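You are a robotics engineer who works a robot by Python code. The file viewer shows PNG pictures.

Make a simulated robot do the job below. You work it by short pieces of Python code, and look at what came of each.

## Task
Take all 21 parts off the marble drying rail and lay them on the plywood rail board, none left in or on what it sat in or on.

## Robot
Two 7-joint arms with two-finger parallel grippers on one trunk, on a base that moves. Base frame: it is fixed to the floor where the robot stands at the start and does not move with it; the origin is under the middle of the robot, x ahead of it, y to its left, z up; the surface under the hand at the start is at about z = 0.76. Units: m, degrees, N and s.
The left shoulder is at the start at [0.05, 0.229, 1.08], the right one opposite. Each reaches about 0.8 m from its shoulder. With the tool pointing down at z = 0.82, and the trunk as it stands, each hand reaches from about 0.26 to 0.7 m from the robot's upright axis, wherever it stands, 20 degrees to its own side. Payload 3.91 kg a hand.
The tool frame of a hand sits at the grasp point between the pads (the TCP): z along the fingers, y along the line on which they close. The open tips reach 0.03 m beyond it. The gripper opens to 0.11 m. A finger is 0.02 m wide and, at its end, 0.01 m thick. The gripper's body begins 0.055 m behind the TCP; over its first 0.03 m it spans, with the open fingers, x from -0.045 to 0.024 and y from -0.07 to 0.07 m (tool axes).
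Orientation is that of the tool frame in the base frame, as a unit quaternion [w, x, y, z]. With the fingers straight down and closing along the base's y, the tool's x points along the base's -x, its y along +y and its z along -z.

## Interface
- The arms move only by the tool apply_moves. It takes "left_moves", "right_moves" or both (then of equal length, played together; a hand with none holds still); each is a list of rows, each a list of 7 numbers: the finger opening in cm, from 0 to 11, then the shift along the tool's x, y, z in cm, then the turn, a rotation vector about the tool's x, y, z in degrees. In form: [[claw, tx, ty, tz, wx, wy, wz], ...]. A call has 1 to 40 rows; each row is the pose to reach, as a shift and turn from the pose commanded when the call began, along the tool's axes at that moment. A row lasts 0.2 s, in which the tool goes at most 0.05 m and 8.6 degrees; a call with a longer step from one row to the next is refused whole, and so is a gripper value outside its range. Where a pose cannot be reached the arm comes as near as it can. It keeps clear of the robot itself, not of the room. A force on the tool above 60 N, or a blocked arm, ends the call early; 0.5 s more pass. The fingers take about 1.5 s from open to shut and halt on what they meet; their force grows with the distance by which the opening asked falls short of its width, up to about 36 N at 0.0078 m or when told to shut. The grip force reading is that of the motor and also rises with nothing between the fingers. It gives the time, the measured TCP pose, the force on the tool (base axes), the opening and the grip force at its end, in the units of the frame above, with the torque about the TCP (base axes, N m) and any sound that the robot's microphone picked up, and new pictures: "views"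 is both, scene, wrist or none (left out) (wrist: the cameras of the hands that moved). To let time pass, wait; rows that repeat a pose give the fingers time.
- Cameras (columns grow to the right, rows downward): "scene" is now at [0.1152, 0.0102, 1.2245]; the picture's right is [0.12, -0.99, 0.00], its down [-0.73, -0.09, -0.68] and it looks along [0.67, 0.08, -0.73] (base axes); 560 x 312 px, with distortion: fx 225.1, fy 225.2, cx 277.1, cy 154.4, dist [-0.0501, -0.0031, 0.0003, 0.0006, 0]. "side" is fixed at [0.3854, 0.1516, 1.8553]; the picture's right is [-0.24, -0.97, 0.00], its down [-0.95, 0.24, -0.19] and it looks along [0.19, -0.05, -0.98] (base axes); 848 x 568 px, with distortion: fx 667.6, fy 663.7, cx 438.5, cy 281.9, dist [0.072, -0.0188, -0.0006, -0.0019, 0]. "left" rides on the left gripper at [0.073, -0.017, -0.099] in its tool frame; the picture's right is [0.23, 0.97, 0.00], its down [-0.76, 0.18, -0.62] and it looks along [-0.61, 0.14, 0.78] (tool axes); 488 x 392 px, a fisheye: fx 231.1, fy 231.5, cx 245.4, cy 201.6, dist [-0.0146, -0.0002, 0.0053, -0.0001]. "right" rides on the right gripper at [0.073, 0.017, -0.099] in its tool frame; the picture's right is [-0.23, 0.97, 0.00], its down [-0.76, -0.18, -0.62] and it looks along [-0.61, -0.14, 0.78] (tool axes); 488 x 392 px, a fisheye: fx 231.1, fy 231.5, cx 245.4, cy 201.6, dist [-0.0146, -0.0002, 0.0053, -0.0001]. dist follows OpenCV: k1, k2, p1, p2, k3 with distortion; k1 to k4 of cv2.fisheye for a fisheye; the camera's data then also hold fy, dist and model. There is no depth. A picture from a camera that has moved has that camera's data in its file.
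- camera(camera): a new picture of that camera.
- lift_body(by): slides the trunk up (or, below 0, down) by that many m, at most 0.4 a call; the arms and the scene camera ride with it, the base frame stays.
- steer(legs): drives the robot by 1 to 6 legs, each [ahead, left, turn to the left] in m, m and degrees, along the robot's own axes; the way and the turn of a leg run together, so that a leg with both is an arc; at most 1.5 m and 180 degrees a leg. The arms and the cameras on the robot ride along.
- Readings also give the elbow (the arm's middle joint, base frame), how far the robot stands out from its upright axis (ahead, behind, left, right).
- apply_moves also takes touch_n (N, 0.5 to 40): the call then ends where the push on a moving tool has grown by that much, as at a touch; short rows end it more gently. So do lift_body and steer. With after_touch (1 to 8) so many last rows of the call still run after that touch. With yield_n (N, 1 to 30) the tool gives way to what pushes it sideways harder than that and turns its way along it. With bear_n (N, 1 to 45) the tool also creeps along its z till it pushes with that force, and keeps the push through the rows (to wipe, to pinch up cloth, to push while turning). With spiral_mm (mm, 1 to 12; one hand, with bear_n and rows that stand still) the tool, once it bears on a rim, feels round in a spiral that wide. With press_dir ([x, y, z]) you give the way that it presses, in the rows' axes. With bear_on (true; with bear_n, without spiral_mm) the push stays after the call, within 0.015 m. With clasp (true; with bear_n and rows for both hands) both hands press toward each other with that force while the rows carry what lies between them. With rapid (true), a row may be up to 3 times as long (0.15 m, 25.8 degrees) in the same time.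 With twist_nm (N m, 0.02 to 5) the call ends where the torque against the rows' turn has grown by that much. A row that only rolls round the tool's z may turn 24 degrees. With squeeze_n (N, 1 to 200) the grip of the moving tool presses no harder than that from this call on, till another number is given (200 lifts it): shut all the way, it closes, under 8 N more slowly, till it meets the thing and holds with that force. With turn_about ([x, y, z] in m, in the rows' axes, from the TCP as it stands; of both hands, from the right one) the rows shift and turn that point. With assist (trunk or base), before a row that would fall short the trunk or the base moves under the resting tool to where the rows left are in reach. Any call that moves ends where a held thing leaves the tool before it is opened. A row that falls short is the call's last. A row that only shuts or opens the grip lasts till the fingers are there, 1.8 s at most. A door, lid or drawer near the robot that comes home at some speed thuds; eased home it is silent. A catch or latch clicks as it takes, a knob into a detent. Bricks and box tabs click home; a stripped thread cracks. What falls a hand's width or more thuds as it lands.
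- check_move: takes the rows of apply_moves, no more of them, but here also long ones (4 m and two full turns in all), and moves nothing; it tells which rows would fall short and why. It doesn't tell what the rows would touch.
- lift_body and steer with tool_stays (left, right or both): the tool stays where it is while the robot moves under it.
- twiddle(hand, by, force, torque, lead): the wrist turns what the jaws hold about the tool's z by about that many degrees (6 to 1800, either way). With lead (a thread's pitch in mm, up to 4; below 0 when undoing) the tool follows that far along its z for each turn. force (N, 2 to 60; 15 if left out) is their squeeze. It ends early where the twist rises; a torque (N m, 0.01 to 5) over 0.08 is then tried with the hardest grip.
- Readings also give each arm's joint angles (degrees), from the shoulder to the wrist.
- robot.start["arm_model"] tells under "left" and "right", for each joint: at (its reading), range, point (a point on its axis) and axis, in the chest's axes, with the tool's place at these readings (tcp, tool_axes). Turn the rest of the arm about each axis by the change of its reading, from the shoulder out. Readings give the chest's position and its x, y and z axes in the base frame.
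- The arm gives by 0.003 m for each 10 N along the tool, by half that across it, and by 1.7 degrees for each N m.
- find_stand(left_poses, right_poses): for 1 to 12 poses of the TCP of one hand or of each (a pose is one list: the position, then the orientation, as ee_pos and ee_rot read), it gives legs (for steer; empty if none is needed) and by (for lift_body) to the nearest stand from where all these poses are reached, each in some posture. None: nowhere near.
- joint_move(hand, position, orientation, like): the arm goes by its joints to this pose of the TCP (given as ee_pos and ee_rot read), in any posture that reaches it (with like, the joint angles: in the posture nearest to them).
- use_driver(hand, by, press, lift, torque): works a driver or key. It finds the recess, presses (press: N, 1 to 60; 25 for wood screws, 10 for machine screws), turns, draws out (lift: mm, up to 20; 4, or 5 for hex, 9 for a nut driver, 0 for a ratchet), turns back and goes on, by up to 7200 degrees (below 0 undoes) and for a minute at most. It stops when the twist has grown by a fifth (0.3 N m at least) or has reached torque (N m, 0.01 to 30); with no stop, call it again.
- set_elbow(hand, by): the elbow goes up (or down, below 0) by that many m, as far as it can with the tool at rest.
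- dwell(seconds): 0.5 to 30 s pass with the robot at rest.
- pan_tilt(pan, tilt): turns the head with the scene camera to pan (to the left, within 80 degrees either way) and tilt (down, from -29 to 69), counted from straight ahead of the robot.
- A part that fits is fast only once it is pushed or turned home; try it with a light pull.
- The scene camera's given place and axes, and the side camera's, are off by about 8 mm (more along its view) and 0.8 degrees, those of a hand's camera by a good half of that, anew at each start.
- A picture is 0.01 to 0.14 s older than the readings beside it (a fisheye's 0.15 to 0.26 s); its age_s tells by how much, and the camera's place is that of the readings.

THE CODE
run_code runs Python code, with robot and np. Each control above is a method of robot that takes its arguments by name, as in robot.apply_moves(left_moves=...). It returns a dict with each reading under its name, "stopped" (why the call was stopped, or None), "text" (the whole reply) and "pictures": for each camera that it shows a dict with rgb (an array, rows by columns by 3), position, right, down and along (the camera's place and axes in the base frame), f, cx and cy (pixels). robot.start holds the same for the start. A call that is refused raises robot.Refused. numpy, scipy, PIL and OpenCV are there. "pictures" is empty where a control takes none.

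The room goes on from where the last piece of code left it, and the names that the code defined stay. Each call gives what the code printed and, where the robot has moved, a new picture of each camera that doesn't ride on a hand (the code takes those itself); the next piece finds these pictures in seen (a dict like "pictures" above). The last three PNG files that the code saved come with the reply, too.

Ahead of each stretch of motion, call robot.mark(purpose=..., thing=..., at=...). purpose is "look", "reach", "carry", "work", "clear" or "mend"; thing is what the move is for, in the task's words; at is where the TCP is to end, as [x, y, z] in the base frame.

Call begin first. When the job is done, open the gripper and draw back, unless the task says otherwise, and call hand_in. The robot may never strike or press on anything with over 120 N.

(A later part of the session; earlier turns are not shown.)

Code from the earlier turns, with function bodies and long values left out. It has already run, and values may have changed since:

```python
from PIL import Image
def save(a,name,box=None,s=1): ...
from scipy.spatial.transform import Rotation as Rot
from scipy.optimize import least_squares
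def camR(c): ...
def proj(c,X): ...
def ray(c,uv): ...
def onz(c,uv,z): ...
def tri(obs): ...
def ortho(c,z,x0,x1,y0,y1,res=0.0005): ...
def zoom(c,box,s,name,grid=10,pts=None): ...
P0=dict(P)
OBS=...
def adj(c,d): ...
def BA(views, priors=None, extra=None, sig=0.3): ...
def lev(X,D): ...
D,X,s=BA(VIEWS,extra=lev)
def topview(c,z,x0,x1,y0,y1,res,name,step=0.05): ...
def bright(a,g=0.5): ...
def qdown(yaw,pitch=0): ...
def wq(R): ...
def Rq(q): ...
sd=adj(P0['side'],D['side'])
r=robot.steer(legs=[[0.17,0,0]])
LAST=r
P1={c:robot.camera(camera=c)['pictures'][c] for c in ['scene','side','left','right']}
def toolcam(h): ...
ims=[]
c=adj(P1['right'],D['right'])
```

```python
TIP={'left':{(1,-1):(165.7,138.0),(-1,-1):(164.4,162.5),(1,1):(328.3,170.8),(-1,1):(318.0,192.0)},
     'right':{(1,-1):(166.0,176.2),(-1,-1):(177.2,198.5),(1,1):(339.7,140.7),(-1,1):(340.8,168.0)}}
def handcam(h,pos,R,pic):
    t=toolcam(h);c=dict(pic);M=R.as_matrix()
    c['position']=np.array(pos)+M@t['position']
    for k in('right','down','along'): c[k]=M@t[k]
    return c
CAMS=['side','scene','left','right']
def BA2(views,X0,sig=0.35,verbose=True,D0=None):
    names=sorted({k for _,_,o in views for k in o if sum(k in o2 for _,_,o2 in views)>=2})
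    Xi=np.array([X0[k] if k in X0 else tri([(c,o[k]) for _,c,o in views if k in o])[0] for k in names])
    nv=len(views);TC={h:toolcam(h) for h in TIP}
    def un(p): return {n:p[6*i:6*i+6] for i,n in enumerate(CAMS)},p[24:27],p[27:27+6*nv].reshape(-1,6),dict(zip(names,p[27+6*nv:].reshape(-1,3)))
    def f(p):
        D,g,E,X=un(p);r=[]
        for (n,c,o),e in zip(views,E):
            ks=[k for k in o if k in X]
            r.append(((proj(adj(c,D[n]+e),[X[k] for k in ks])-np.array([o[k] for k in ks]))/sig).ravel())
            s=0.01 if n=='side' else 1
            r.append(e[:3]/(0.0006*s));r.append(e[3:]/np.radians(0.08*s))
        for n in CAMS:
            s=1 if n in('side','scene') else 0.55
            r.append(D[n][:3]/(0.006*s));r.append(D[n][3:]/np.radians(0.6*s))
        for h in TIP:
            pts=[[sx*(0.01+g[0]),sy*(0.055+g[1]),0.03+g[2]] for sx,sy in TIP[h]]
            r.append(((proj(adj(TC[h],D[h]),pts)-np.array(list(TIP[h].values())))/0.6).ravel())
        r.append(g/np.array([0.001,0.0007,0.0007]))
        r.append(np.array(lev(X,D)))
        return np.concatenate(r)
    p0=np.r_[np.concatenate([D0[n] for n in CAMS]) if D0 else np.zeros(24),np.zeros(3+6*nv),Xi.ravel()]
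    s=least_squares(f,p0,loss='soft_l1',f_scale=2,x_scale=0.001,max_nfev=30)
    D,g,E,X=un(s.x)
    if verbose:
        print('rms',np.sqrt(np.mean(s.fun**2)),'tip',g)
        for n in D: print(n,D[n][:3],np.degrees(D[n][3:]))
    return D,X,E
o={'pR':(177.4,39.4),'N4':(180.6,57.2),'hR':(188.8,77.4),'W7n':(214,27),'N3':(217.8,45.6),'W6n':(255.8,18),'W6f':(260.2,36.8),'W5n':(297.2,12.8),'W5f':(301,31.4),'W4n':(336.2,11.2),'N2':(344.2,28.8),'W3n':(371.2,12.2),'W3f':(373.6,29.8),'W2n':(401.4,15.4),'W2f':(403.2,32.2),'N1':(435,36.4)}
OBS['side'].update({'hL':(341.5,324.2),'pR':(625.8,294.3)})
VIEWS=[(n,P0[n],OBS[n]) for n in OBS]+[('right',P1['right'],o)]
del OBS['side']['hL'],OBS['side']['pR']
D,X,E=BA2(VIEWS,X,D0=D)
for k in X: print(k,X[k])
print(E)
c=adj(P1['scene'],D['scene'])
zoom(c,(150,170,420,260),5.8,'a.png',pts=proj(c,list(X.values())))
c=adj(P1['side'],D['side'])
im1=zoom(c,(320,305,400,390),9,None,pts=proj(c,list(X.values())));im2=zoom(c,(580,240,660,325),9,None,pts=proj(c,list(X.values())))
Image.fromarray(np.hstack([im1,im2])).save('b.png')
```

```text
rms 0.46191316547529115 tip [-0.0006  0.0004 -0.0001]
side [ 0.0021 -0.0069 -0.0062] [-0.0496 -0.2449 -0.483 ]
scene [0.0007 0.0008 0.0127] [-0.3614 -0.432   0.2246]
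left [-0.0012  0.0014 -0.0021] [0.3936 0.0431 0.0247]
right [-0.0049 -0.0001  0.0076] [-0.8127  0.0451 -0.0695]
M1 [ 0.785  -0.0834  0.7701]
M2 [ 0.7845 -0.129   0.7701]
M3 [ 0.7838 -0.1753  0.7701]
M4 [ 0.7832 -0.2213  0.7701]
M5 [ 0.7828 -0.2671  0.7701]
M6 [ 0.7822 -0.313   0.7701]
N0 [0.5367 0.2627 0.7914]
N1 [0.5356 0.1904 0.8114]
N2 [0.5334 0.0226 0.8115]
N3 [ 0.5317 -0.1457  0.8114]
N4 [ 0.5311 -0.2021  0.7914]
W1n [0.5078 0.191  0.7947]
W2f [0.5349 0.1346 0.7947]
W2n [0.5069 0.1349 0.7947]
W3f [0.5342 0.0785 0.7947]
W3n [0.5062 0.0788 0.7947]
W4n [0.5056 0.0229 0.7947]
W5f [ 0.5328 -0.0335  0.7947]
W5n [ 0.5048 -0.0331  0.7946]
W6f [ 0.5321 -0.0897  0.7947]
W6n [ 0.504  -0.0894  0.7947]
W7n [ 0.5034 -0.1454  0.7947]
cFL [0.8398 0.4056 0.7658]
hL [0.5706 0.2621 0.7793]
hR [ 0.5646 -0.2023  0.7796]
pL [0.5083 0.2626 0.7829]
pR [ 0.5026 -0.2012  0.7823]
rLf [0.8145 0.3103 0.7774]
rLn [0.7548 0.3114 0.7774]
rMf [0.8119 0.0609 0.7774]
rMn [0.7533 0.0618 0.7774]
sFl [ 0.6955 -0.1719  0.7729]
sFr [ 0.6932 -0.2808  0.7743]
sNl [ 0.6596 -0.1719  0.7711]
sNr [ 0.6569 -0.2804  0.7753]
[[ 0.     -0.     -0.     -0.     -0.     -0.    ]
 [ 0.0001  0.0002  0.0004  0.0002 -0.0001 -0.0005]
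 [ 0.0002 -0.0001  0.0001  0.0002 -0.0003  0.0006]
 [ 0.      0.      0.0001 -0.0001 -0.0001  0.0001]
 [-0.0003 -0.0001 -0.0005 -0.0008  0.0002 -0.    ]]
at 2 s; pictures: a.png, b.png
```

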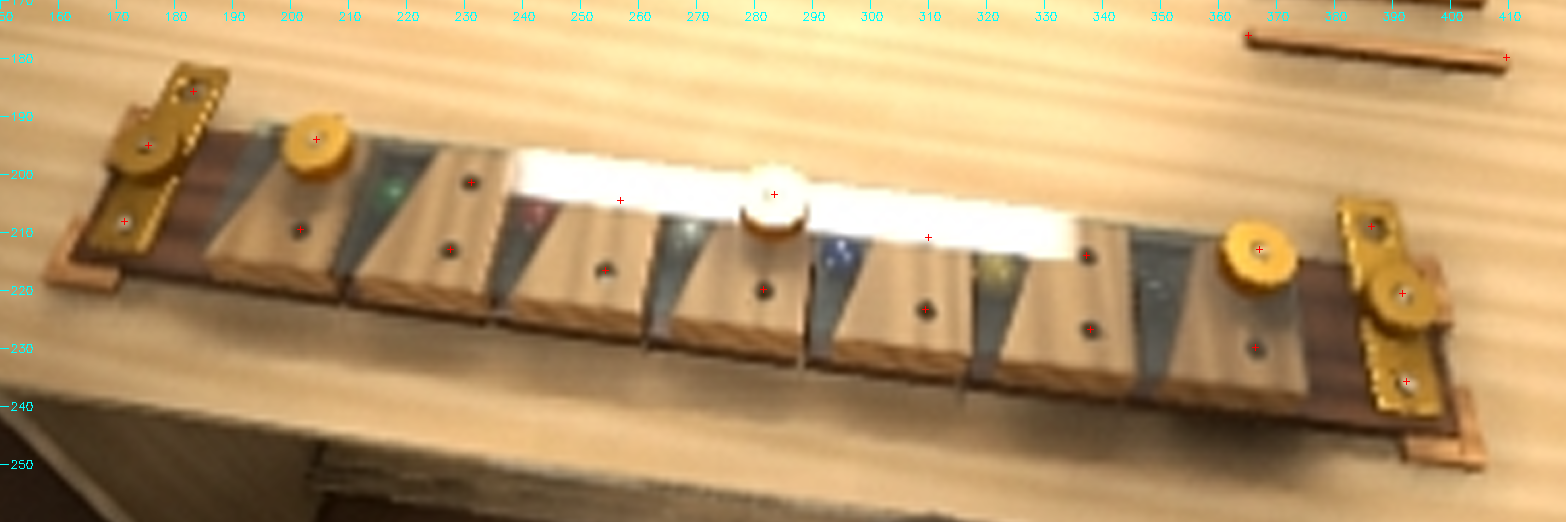

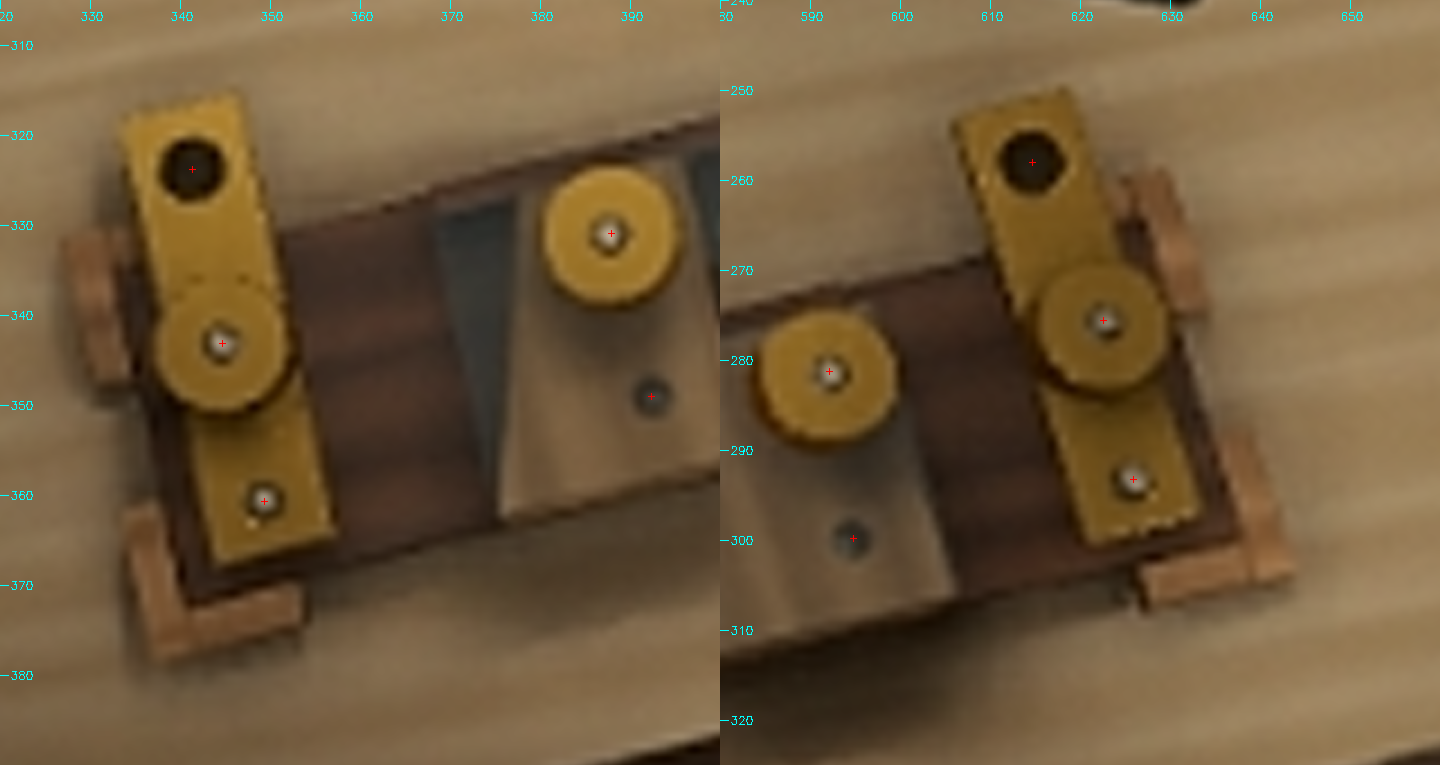

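```python
from scipy.spatial.transform import Slerp
from scipy.ndimage import gaussian_filter1d
CMD={'left':[np.array([0.6902,0.2781,1.0515]),qdown(0.07),11.0],'right':[np.array([0.6176,-0.1246,1.0312]),qdown(0.07),11.0]}
def dense(h,wps,blend=0.012):
    # wps: list of (pos,R or None,claw or None[,speed factor]); returns a dense rounded path with a row-time per sample
    p,R,c=CMD[h];R0=R
    V=[np.r_[p,0,0,0,c]];F=[]
    for w in wps:
        p=np.array(w[0],float);R=w[1] if w[1] is not None else R;c=w[2] if w[2] is not None else c
        V.append(np.r_[p,(R*R0.inv()).as_rotvec(degrees=True),c]);F.append(w[3] if len(w)>3 else 1.0)
    S=[V[0]];Ff=[F[0]]
    for a,b,f in zip(V[:-1],V[1:],F):
        L=max(np.linalg.norm(b[:3]-a[:3]),np.linalg.norm(b[3:6]-a[3:6])*0.042/7.6,abs(b[6]-a[6])*0.042/1.6)
        n=max(1,int(np.ceil(L/0.0005)))
        S+=[a+(b-a)*(i+1)/n for i in range(n)];Ff+=[f]*n
    S=np.array(S);Ff=np.array(Ff)
    if len(wps)>1 and blend>0:
        sg=blend/0.0005/2;k=min(int(4*sg)+1,len(S)-1)
        Sp=np.vstack([2*S[0]-S[k:0:-1],S,2*S[-1]-S[-2:-k-2:-1]])
        S2=gaussian_filter1d(Sp,sg,axis=0,mode='nearest')[k:k+len(S)];S2[0]=S[0];S2[-1]=S[-1];S=S2
    d=np.diff(S,axis=0)
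    ds=np.maximum.reduce([np.linalg.norm(d[:,:3],axis=1),np.linalg.norm(d[:,3:6],axis=1)*0.042/7.6,np.abs(d[:,6])*0.042/1.6])+1e-9
    v=0.042*Ff.astype(float);v[0]=v[-1]=0.003;acc=0.016
    for i in range(1,len(v)): v[i]=min(v[i],np.sqrt(v[i-1]**2+2*acc*ds[i-1]))
    for i in range(len(v)-2,-1,-1): v[i]=min(v[i],np.sqrt(v[i+1]**2+2*acc*ds[i]))
    T=np.r_[0,np.cumsum(ds/((v[1:]+v[:-1])/2))]
    return S,T
def torows(h,S,T,n):
    p0,R0,c0=CMD[h];rows=[]
    for t in np.linspace(0,T[-1],n+1)[1:]:
        s=np.array([np.interp(t,T,S[:,j]) for j in range(7)])
        R=Rot.from_rotvec(s[3:6],degrees=True)*R0
        rows.append([float(np.clip(s[6],0,11))]+[float(x) for x in R0.inv().apply(s[:3]-p0)*100]+[float(x) for x in (R0.inv()*R).as_rotvec(degrees=True)])
    return rows
def plan(left=None,right=None,blend=0.012):
    W={h:w for h,w in(('left',left),('right',right)) if w}
    Dn={h:dense(h,w,blend) for h,w in W.items()}
    n=max(1,int(np.ceil(max(T[-1] for S,T in Dn.values()))))
    return {h:torows(h,*Dn[h],n) for h in W}
PIC={};LOG=[]
def meas(h,r):
    ps=[np.array(r[h+'_ee_pos'])];R=Rq(r[h+'_ee_rot'])
    pic=r.get('pictures',{}).get(h) or robot.camera(camera=h)['pictures'][h]
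    PIC[h]=pic;t=toolcam(h)
    Rc=Rot.from_matrix(camR(pic).T@camR(t));R=Rot.concatenate([R,Rc]).mean()
    ps.append(pic['position']-R.apply(t['position']))
    return np.mean(ps,0),R
def upd(h,r,gain):
    p,R=meas(h,r);e=p-CMD[h][0];er=(R*CMD[h][1].inv()).as_rotvec(degrees=True)
    if np.linalg.norm(e)>0.003: gain=1
    CMD[h][0]=CMD[h][0]+gain*e;CMD[h][1]=Rot.from_rotvec(er*gain,degrees=True)*CMD[h][1]
    print(f"  {h}: at {np.round(p,4)} dev_mm {np.round(e*1000,1)} rot {np.round(er,1)} F {r[h+'_contact_force']} M {r[h+'_moment']} w {r[h+'_gripper_width']} g {r[h+'_grip_force']} j {r[h+'_joint angles']}")
def extra_text(r):
    skip=('left_','right_','trunk travel','robot x','stands out','chest ','head pan')
    return ' | '.join(l for l in r['text'].split('\n') if l and not l.startswith(skip))
def play(rows,gain=0.35,**kw):
    global LAST
    r=robot.apply_moves(**{h+'_moves':v for h,v in rows.items()},**kw);LAST=r
    print(len(next(iter(rows.values()))),'rows;',extra_text(r),'| stopped:',r['stopped'])
    for h,v in rows.items():
        p0,R0,_=CMD[h];l=v[-1]
        CMD[h]=[p0+R0.apply(np.array(l[1:4])/100),R0*Rot.from_rotvec(l[4:7],degrees=True),l[0]]
        upd(h,r,1 if r['stopped'] else gain)
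    return r
def go(left=None,right=None,blend=0.012,gain=0.35,**kw): return play(plan(left,right,blend),gain,**kw)
def chk(left=None,right=None):
    rows=plan(left,right);r=robot.check_move(**{h+'_moves':v for h,v in rows.items()});print(len(next(iter(rows.values()))),r['text']);return r
def hc(h,fresh=True):
    pic=robot.camera(camera=h)['pictures'][h] if fresh else PIC[h]
    return handcam(h,CMD[h][0],CMD[h][1],pic)
wl=[([0.5367,0.2627,0.865],qdown(0),4.5)];wr=[([0.5311,-0.2021,0.865],qdown(0),4.5)]
chk(wl,wr)
```

```text
9 every row is in reach
at 2 s; pictures: scene, side
```

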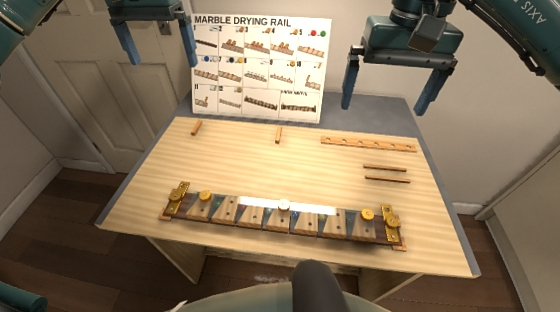

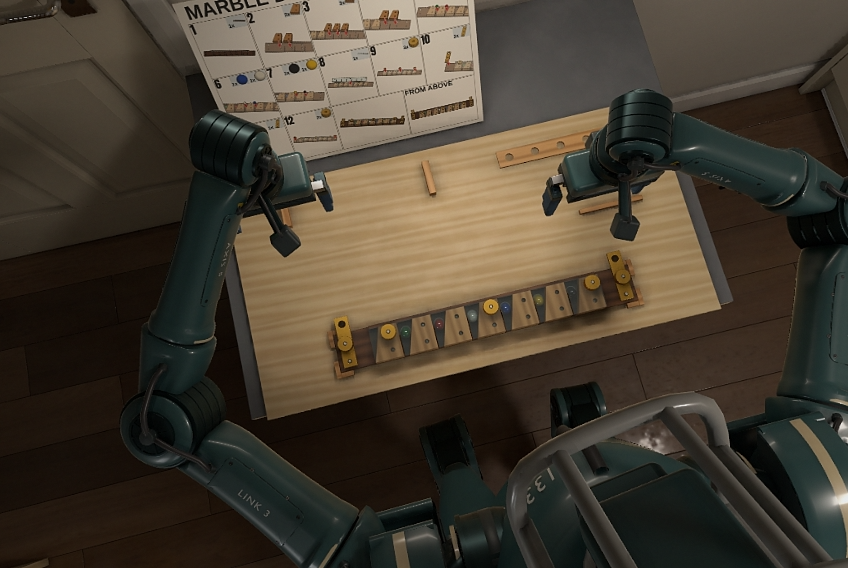

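```python
robot.mark(purpose='reach',thing='thumb nuts at the rail ends',at=[0.5367,0.2627,0.865])
r=go([([0.5367,0.2627,0.865],qdown(0),4.5)],[([0.5311,-0.2021,0.865],qdown(-30),4.5)])
print(r['chest position'])
P2={h:hc(h) for h in CMD}
for h,n in(('left','a.png'),('right','b.png')):
    c=adj(P2[h],D[h]);zoom(c,(40,20,450,270),3.7,n,grid=20,pts=proj(c,list(X.values())))
```

```text
9 rows; t: 4.3 | left joints allow a turn about the tool's z of: [50.0, -290.0] | right joints allow a turn about the tool's z of: [250.0, -90.0] | stopped: None
  left: at [0.5375 0.2632 0.8648] dev_mm [ 0.8  0.5 -0.2] rot [ 0.2 -0.   0.1] F [-0.3, 1.2, -1.0] M [0.01, 0.0, -0.05] w 0.045 g 0.0 j [82.5, 66.4, -86.1, 124.5, -94.3, 89.3, -122.0]
  right: at [ 0.5304 -0.2034  0.8654] dev_mm [-0.7 -1.3  0.4] rot [ 0.2 -0.1  0.1] F [0.1, -0.5, -0.7] M [-0.02, -0.01, 0.01] w 0.0453 g 0.0 j [80.7, 56.8, -84.1, 126.2, -95.3, 91.2, -81.1]
[0.1705, 0.0002, 1.0765]
at 4 s; pictures: scene, side, a.png, b.png
```

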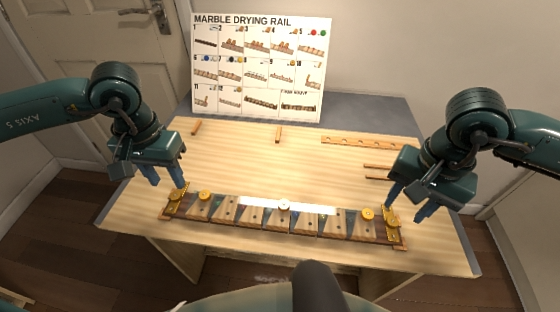

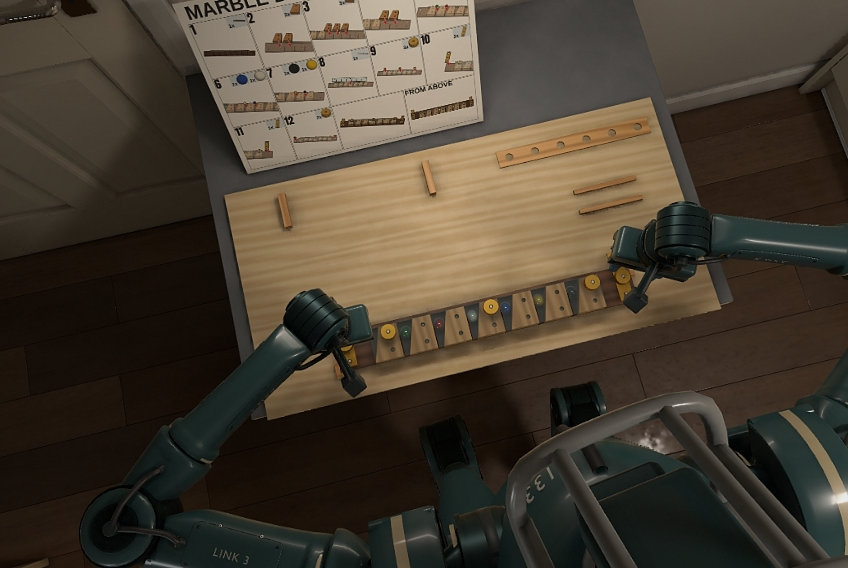

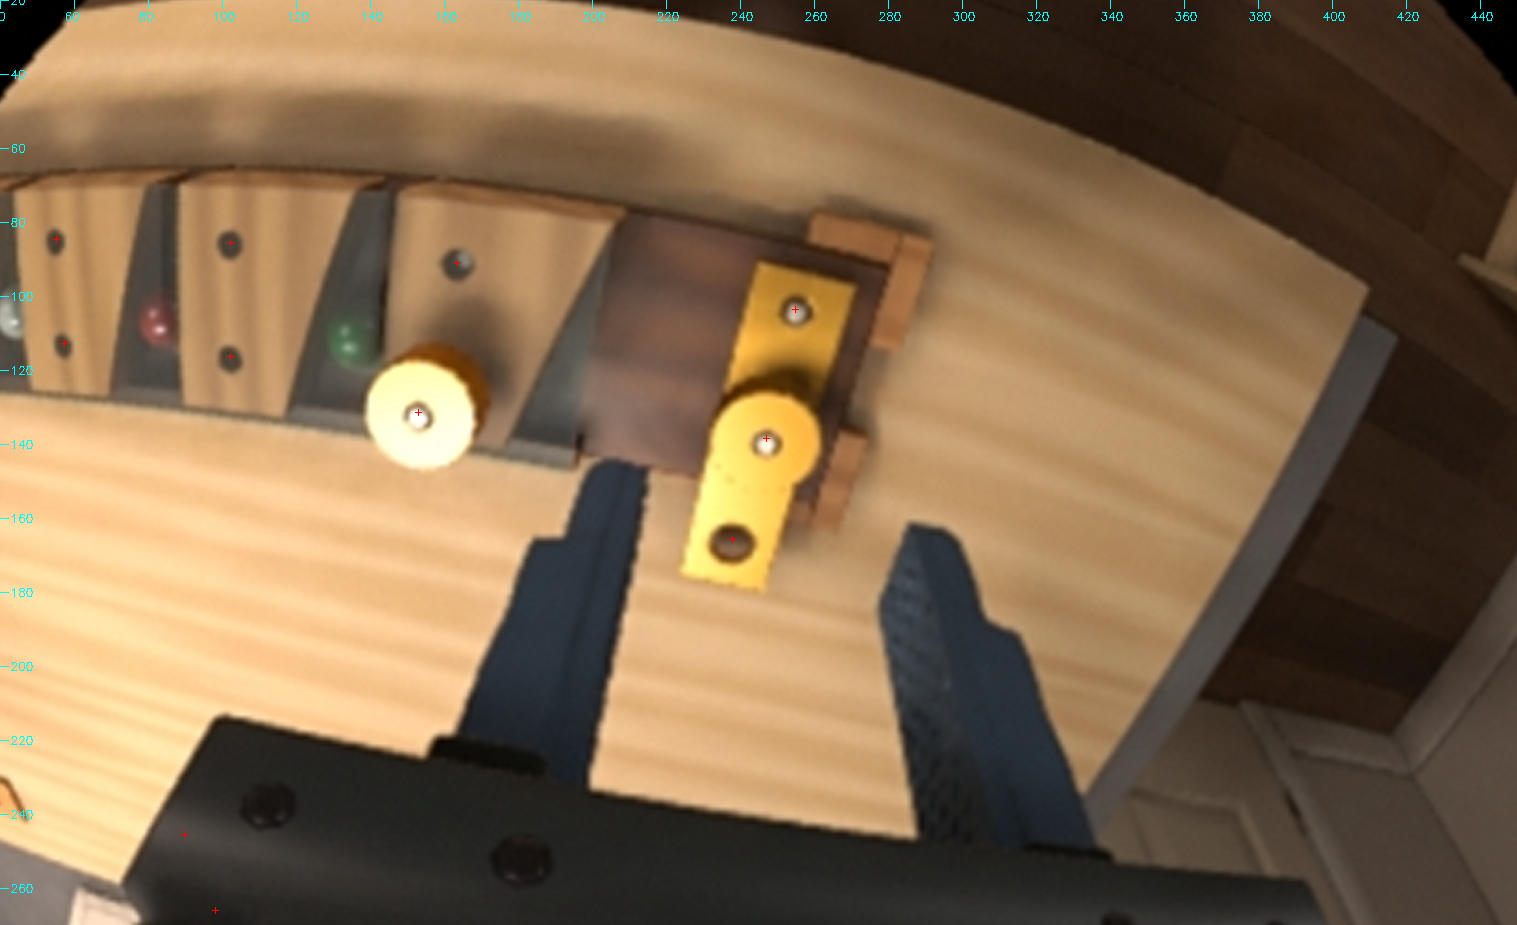

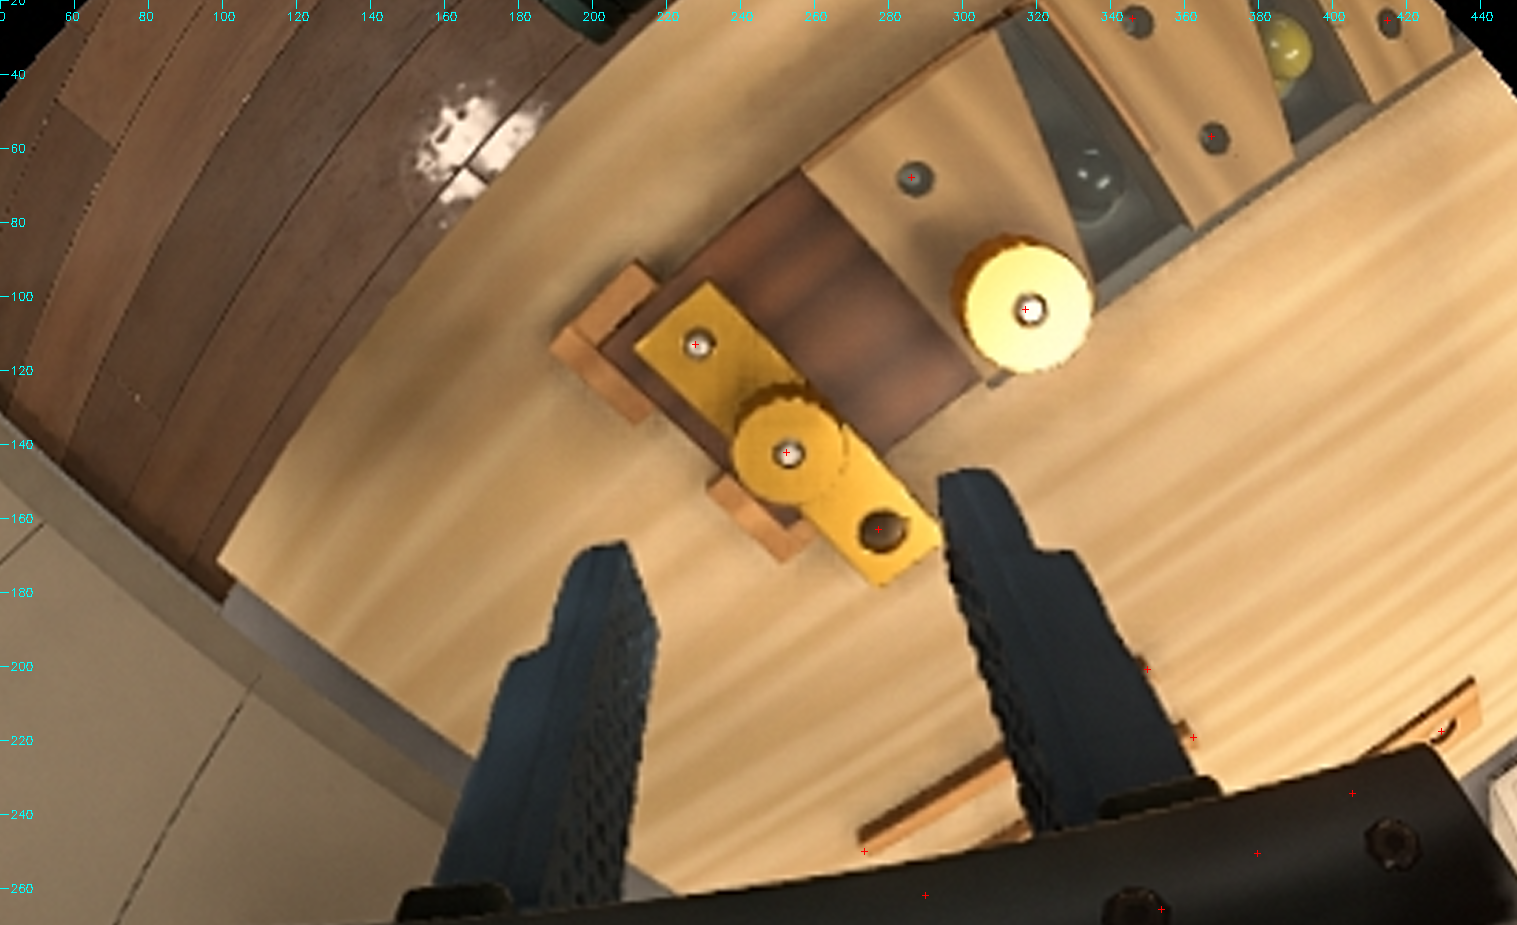

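```python
VIEWS+=[('left',P2['left'],{'pL':(255.1,104.3),'N0':(247.0,139.7),'hL':(237.8,166.8),'W1n':(163.8,91.1),'N1':(153.2,132.4),'W2n':(102.2,85.9),'W2f':(102.2,116.8),'W3n':(54.9,85.4),'W3f':(57.3,113.5)}),
('right',P2['right'],{'pR':(228.6,113.0),'N4':(253.2,142.7),'hR':(278.4,163.5),'W7n':(287.3,68.4),'N3':(318.6,103.5),'W6n':(347.3,25.9),'W6f':(368.1,57.3),'W5f':(415.7,26.2)})]
OBS['side'].update({'hL':(341.3,323.8),'pR':(625.9,293.3)})
D,X,E=BA2(VIEWS,X,D0=D)
for k in X: print(k,X[k])
print(E[:,:3]*1000)
L2=adj(P2['left'],D['left']+E[-2]);R2=adj(P2['right'],D['right']+E[-1])
def circ(p,r,n=24): a=np.linspace(0,2*np.pi,n,endpoint=False);return np.array(p)+np.c_[r*np.cos(a),r*np.sin(a),0*a]
zoom(L2,(135,60,300,190),9,'a.png',pts=proj(L2,np.vstack([circ(X['N0'],0.012),circ(X['N1'],0.012)])))
zoom(R2,(185,50,350,185),9,'b.png',pts=proj(R2,np.vstack([circ(X['N4'],0.012),circ(X['N3'],0.012)])))
```

```text
rms 0.4489973409767155 tip [-0.0006  0.0003 -0.0001]
side [ 0.0021 -0.0065 -0.006 ] [-0.0927 -0.2313 -0.4773]
scene [0.0007 0.0011 0.013 ] [-0.4484 -0.4208  0.2342]
left [-0.0012  0.0012 -0.002 ] [0.4748 0.0518 0.0452]
right [-0.005  -0.0003  0.0076] [-0.726  -0.022  -0.0955]
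M1 [ 0.7853 -0.0831  0.7709]
M2 [ 0.7849 -0.1286  0.7709]
M3 [ 0.7842 -0.1749  0.7709]
M4 [ 0.7836 -0.2209  0.7709]
M5 [ 0.7832 -0.2666  0.7709]
M6 [ 0.7826 -0.3125  0.7709]
N0 [0.5373 0.2628 0.7918]
N1 [0.5362 0.1906 0.8117]
N2 [0.5339 0.0227 0.8118]
N3 [ 0.5321 -0.1453  0.8118]
N4 [ 0.5317 -0.2018  0.7918]
W1n [0.5081 0.1912 0.7949]
W2f [0.5354 0.1347 0.7949]
W2n [0.5074 0.1351 0.7949]
W3f [0.5348 0.0788 0.7949]
W3n [0.5068 0.0789 0.7949]
W4n [0.5062 0.0231 0.7949]
W5f [ 0.5335 -0.0333  0.7949]
W5n [ 0.5053 -0.0329  0.7949]
W6f [ 0.5326 -0.0895  0.7949]
W6n [ 0.5047 -0.0893  0.7949]
W7n [ 0.504  -0.1452  0.7949]
cFL [0.8401 0.4056 0.7667]
hL [0.571  0.2621 0.7801]
hR [ 0.5651 -0.2018  0.7804]
pL [0.5088 0.2627 0.7833]
pR [ 0.503  -0.2009  0.7826]
rLf [0.8148 0.3104 0.7783]
rLn [0.7551 0.3115 0.7783]
rMf [0.8122 0.0612 0.7782]
rMn [0.7536 0.062  0.7783]
sFl [ 0.696  -0.1716  0.7735]
sFr [ 0.6937 -0.2804  0.7748]
sNl [ 0.6601 -0.1716  0.7716]
sNr [ 0.6574 -0.28    0.7757]
[[ 0.     -0.     -0.    ]
 [ 0.2302  0.2421  0.505 ]
 [ 0.2374  0.0486  0.0449]
 [ 0.0068  0.0111  0.0884]
 [-0.1653  0.0189 -0.5847]
 [-0.1442 -0.2242  0.0724]
 [-0.1748 -0.0697 -0.058 ]]
at 4 s; pictures: a.png, b.png
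```

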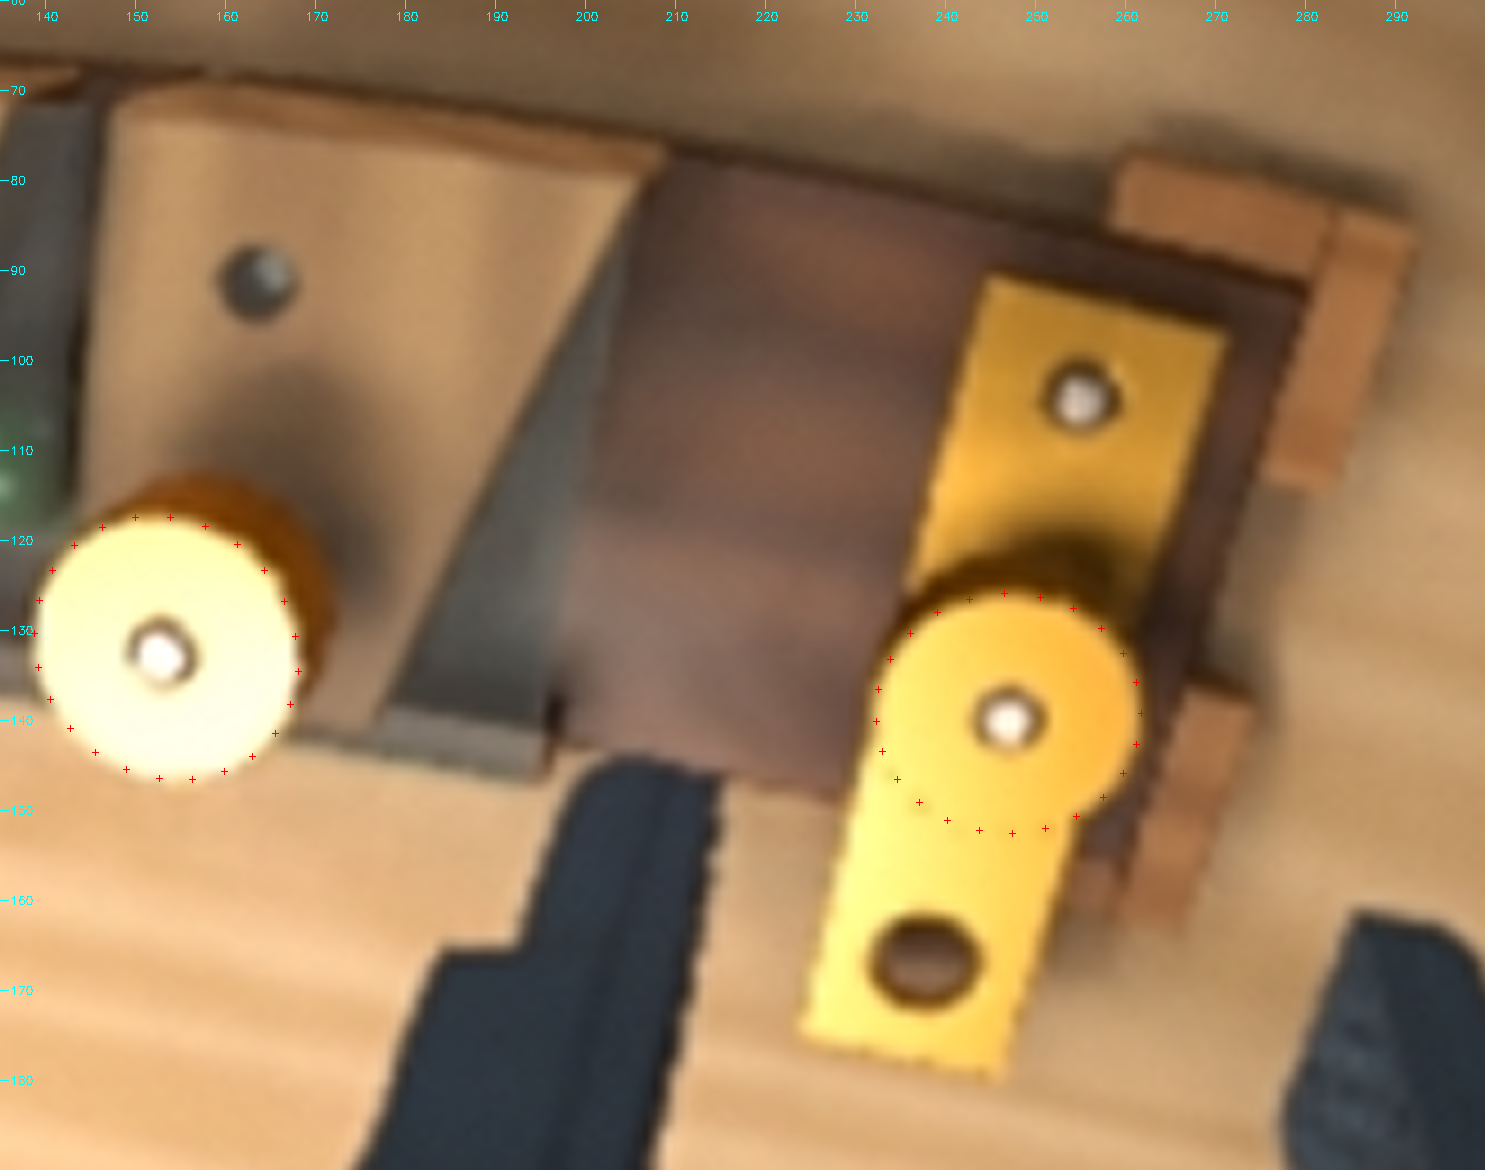

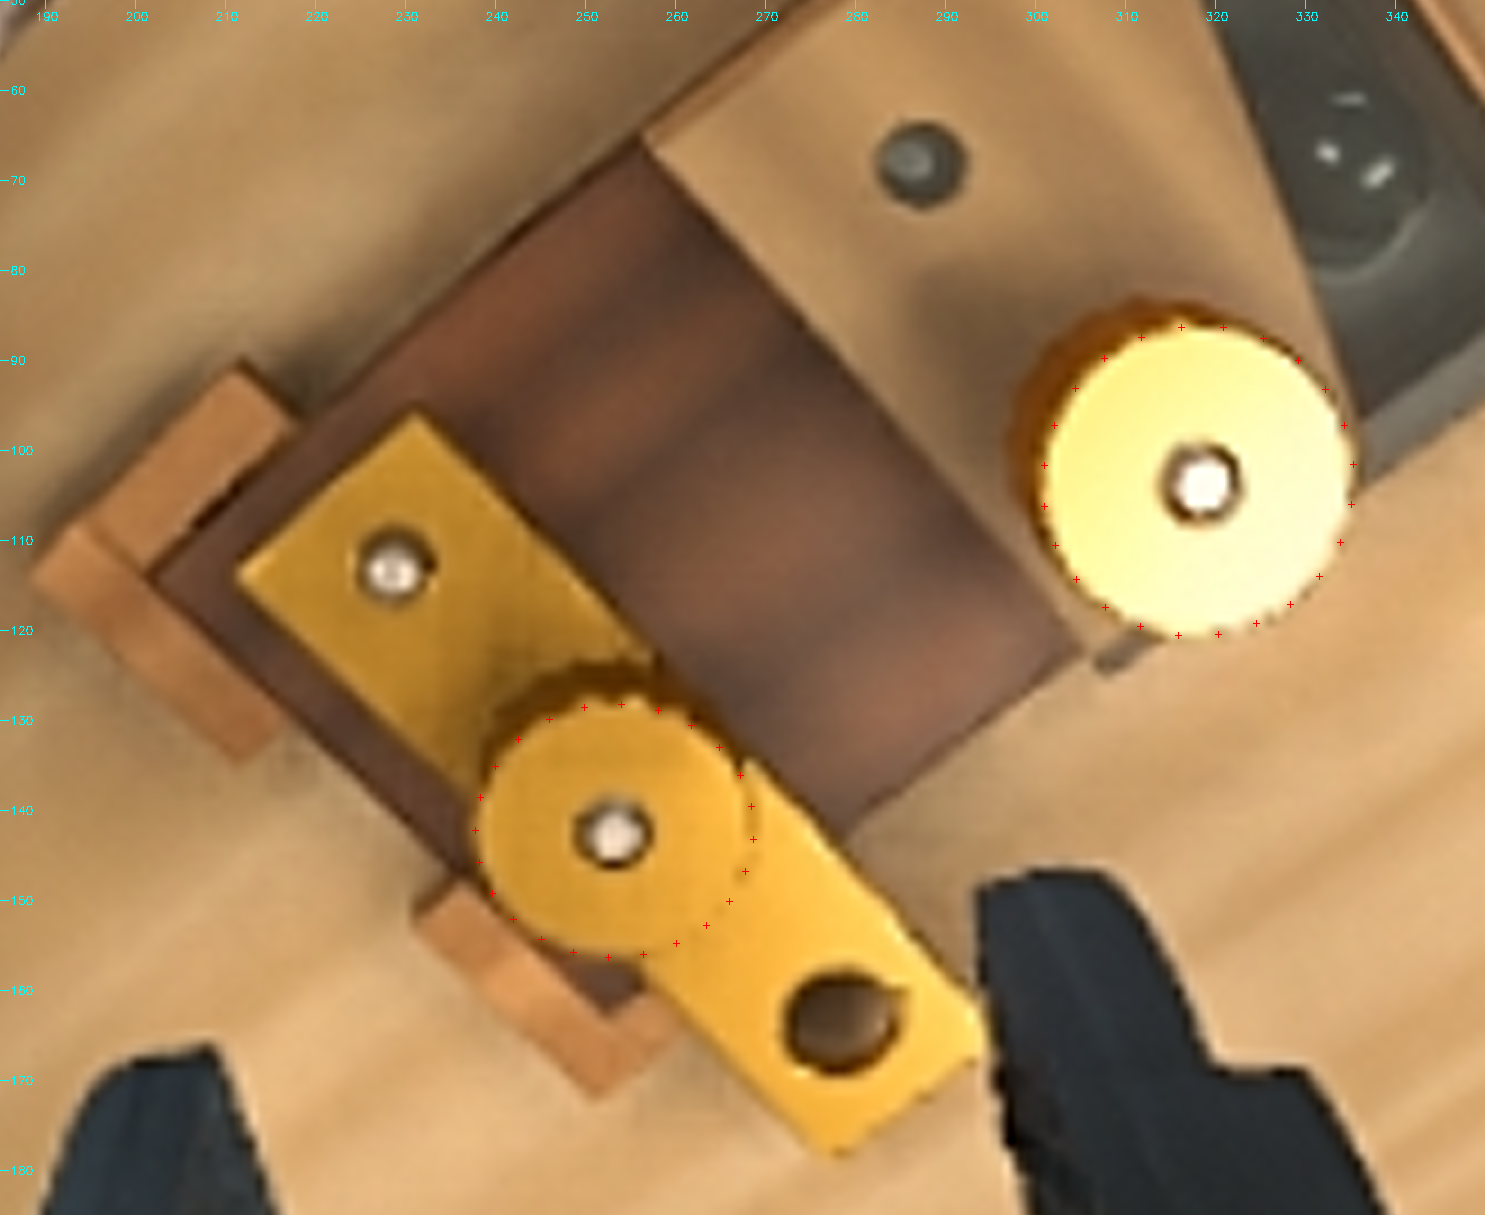

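```python
robot.mark(purpose='reach',thing='thumb nuts at the rail ends',at=[X['N0'][0],X['N0'][1],0.815])
r=go([([X['N0'][0],X['N0'][1],0.815],None,3.3,0.5)],[([X['N4'][0],X['N4'][1],0.815],None,3.3,0.5)])
def both(name='a.png',box=(170,90,340,240),s=4.5,pts=None):
    ims=[]
    for h in CMD:
        c=adj(hc(h),D[h]);ims.append(zoom(c,box,s,None,grid=20,pts=None if pts is None else proj(c,pts)))
    Image.fromarray(np.hstack(ims)).save(name)
both(pts=np.vstack([circ(X['N0'],0.012),circ(X['N4'],0.012)]))
```

```text
4 rows; t: 6.1 | left joints allow a turn about the tool's z of: [50.0, -290.0] | right joints allow a turn about the tool's z of: [260.0, -90.0] | stopped: None
  left: at [0.5378 0.2632 0.8164] dev_mm [0.5 0.4 1.4] rot [ 0.1 -0.1  0.1] F [-0.6, 0.0, -1.1] M [0.03, -0.02, 0.0] w 0.0375 g 0.0 j [76.5, 65.7, -90.0, 122.8, -101.6, 82.7, -122.1]
  right: at [ 0.5311 -0.2026  0.8145] dev_mm [-0.6 -0.8 -0.5] rot [0.1 0.1 0.1] F [0.0, 0.1, 0.0] M [0.04, 0.01, -0.03] w 0.0329 g 0.1 j [75.7, 55.9, -89.6, 124.1, -103.0, 85.0, -81.3]
at 6 s; pictures: scene, side, a.png
```

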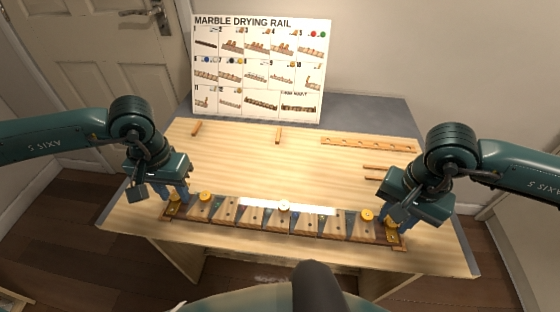

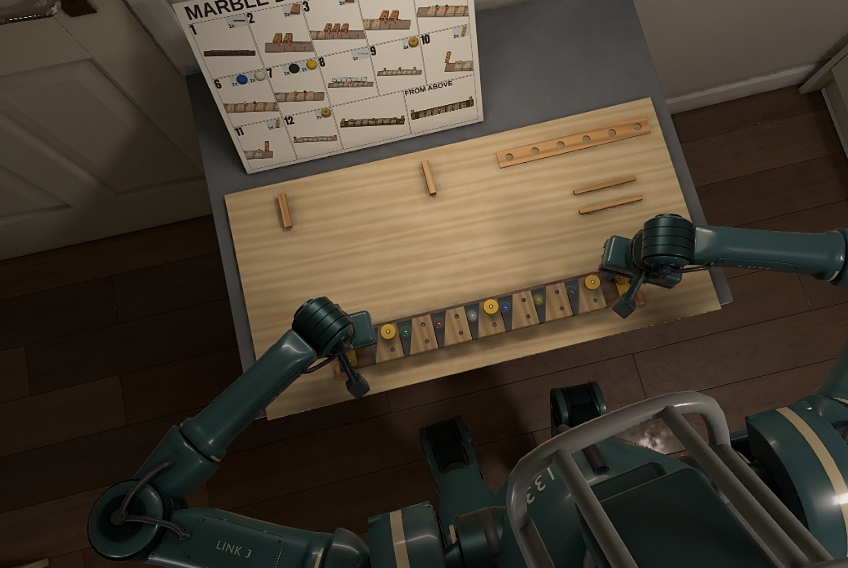

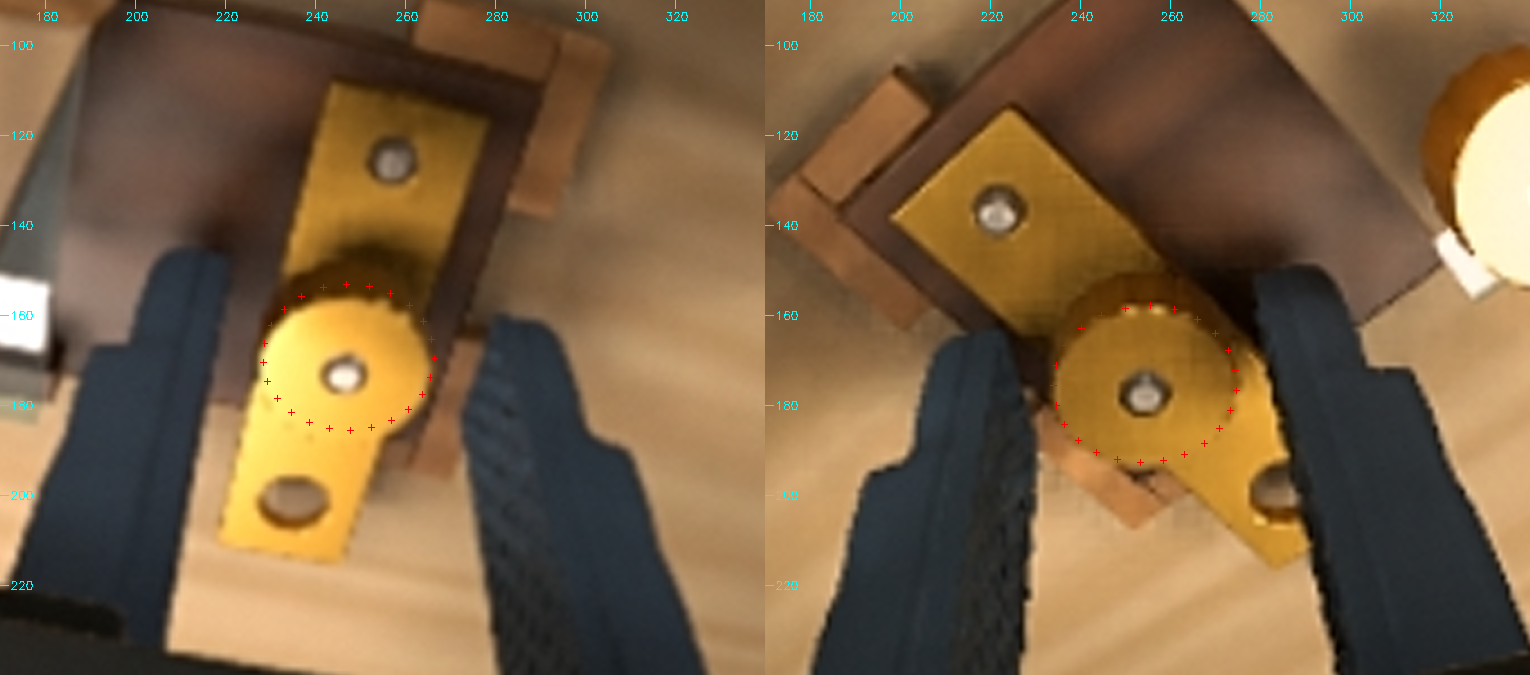

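```python
both(pts=np.vstack([circ(X['N0'],0.012),circ(X['N4'],0.012),X['pL'],X['hL'],X['pR']]))
for h in CMD:
    pic=robot.camera(camera=h)['pictures'][h];t=toolcam(h)
    Rc=Rot.from_matrix(camR(pic).T@camR(t));print(h,pic['position']-Rc.apply(t['position']),CMD[h][0],pic['age_s'])
```

```text
left [0.5377 0.2637 0.8164] [0.5374 0.2629 0.8155] 0.241
right [ 0.5307 -0.2025  0.8147] [ 0.5315 -0.202   0.8148] 0.246
at 6 s; pictures: a.png
```

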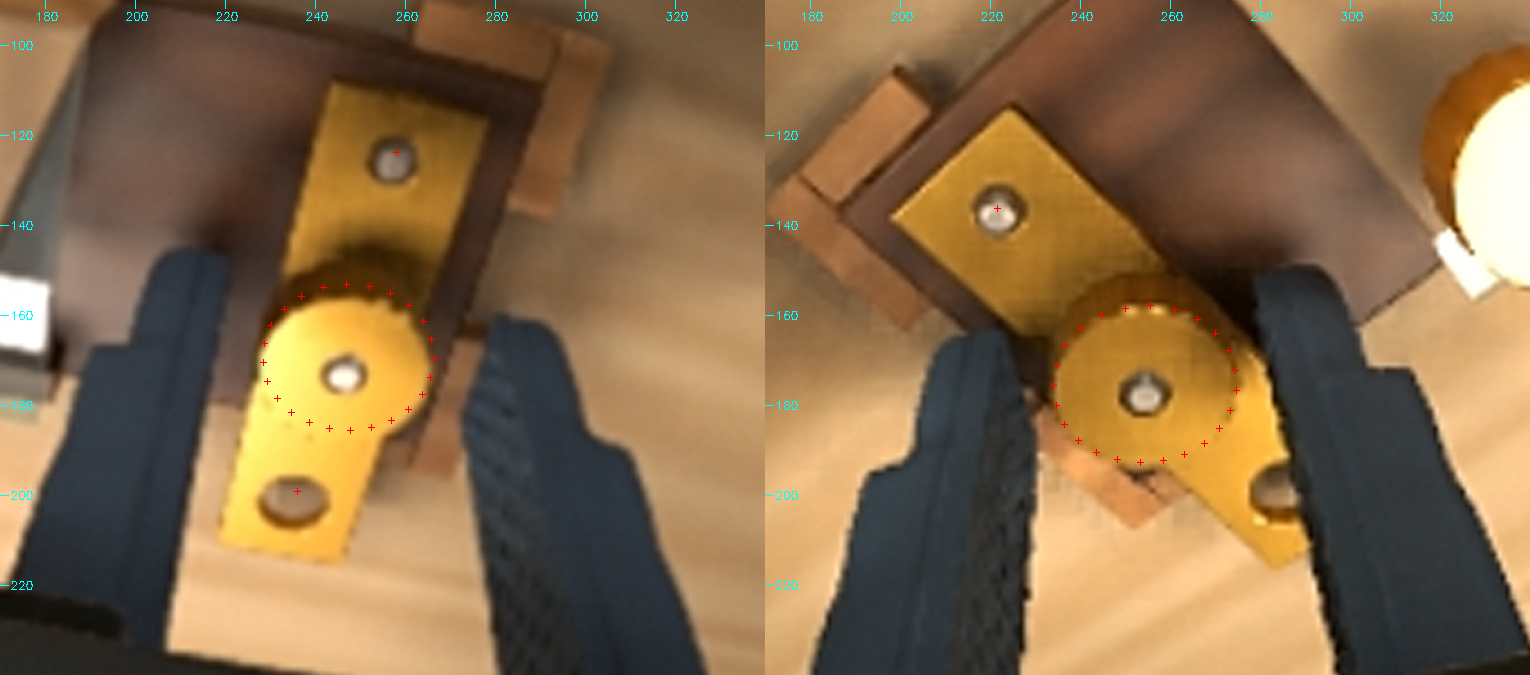

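```python
P3={h:hc(h) for h in CMD}
VIEWS+=[('left',P3['left'],{'pL':(257.1,125.6),'N0':(246.4,172.9),'hL':(235.3,201.3)}),('right',P3['right'],{'pR':(221.8,136.7),'N4':(254.2,177.6)})]
D,X,E=BA2(VIEWS,X,D0=D)
for k in ['N0','N1','N2','N3','N4','pL','pR','hL','W2n']: print(k,X[k])
print(E[:,:3]*1000)
ims=[]
for h,e in zip(CMD,E[-2:]):
    c=adj(toolcam(h),D[h]);c['rgb']=P3[h]['rgb'];w=LAST[h+'_gripper_width']/2
    pts=proj(c,[[sx*0.0094,sy*(w+0.0003),0.03] for sx in(-1,1) for sy in(-1,1)])
    ims.append(zoom(bright(c['rgb'],0.6),(195,130,305,210),7,None,pts=pts))
Image.fromarray(np.hstack(ims)).save('a.png')
```

```text
rms 0.45744132178561847 tip [-0.0005  0.0005 -0.0001]
side [ 0.0019 -0.006  -0.0058] [-0.1295 -0.2465 -0.505 ]
scene [0.0005 0.0013 0.0129] [-0.5334 -0.443   0.2213]
left [-0.001   0.001  -0.0024] [0.5517 0.1139 0.0496]
right [-0.0051 -0.0004  0.007 ] [-0.657  -0.0399 -0.1337]
N0 [0.5373 0.2625 0.7934]
N1 [0.5362 0.1905 0.8127]
N2 [0.5339 0.0227 0.8128]
N3 [ 0.532  -0.1451  0.8128]
N4 [ 0.5315 -0.2015  0.7934]
pL [0.5088 0.2624 0.7843]
pR [ 0.503  -0.2006  0.7832]
hL [0.571  0.2618 0.7815]
W2n [0.5075 0.135  0.7959]
[[ 0.     -0.     -0.    ]
 [ 0.2441  0.2725  0.5231]
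 [ 0.1446  0.1293  0.0598]
 [ 0.005   0.0128  0.088 ]
 [-0.2171  0.0623 -0.7244]
 [-0.3675  0.1808  0.0031]
 [-0.0983  0.1388 -0.1823]
 [ 0.2006 -0.7801  0.1089]
 [ 0.0956 -0.2157  0.0592]]
at 6 s; pictures: a.png
```

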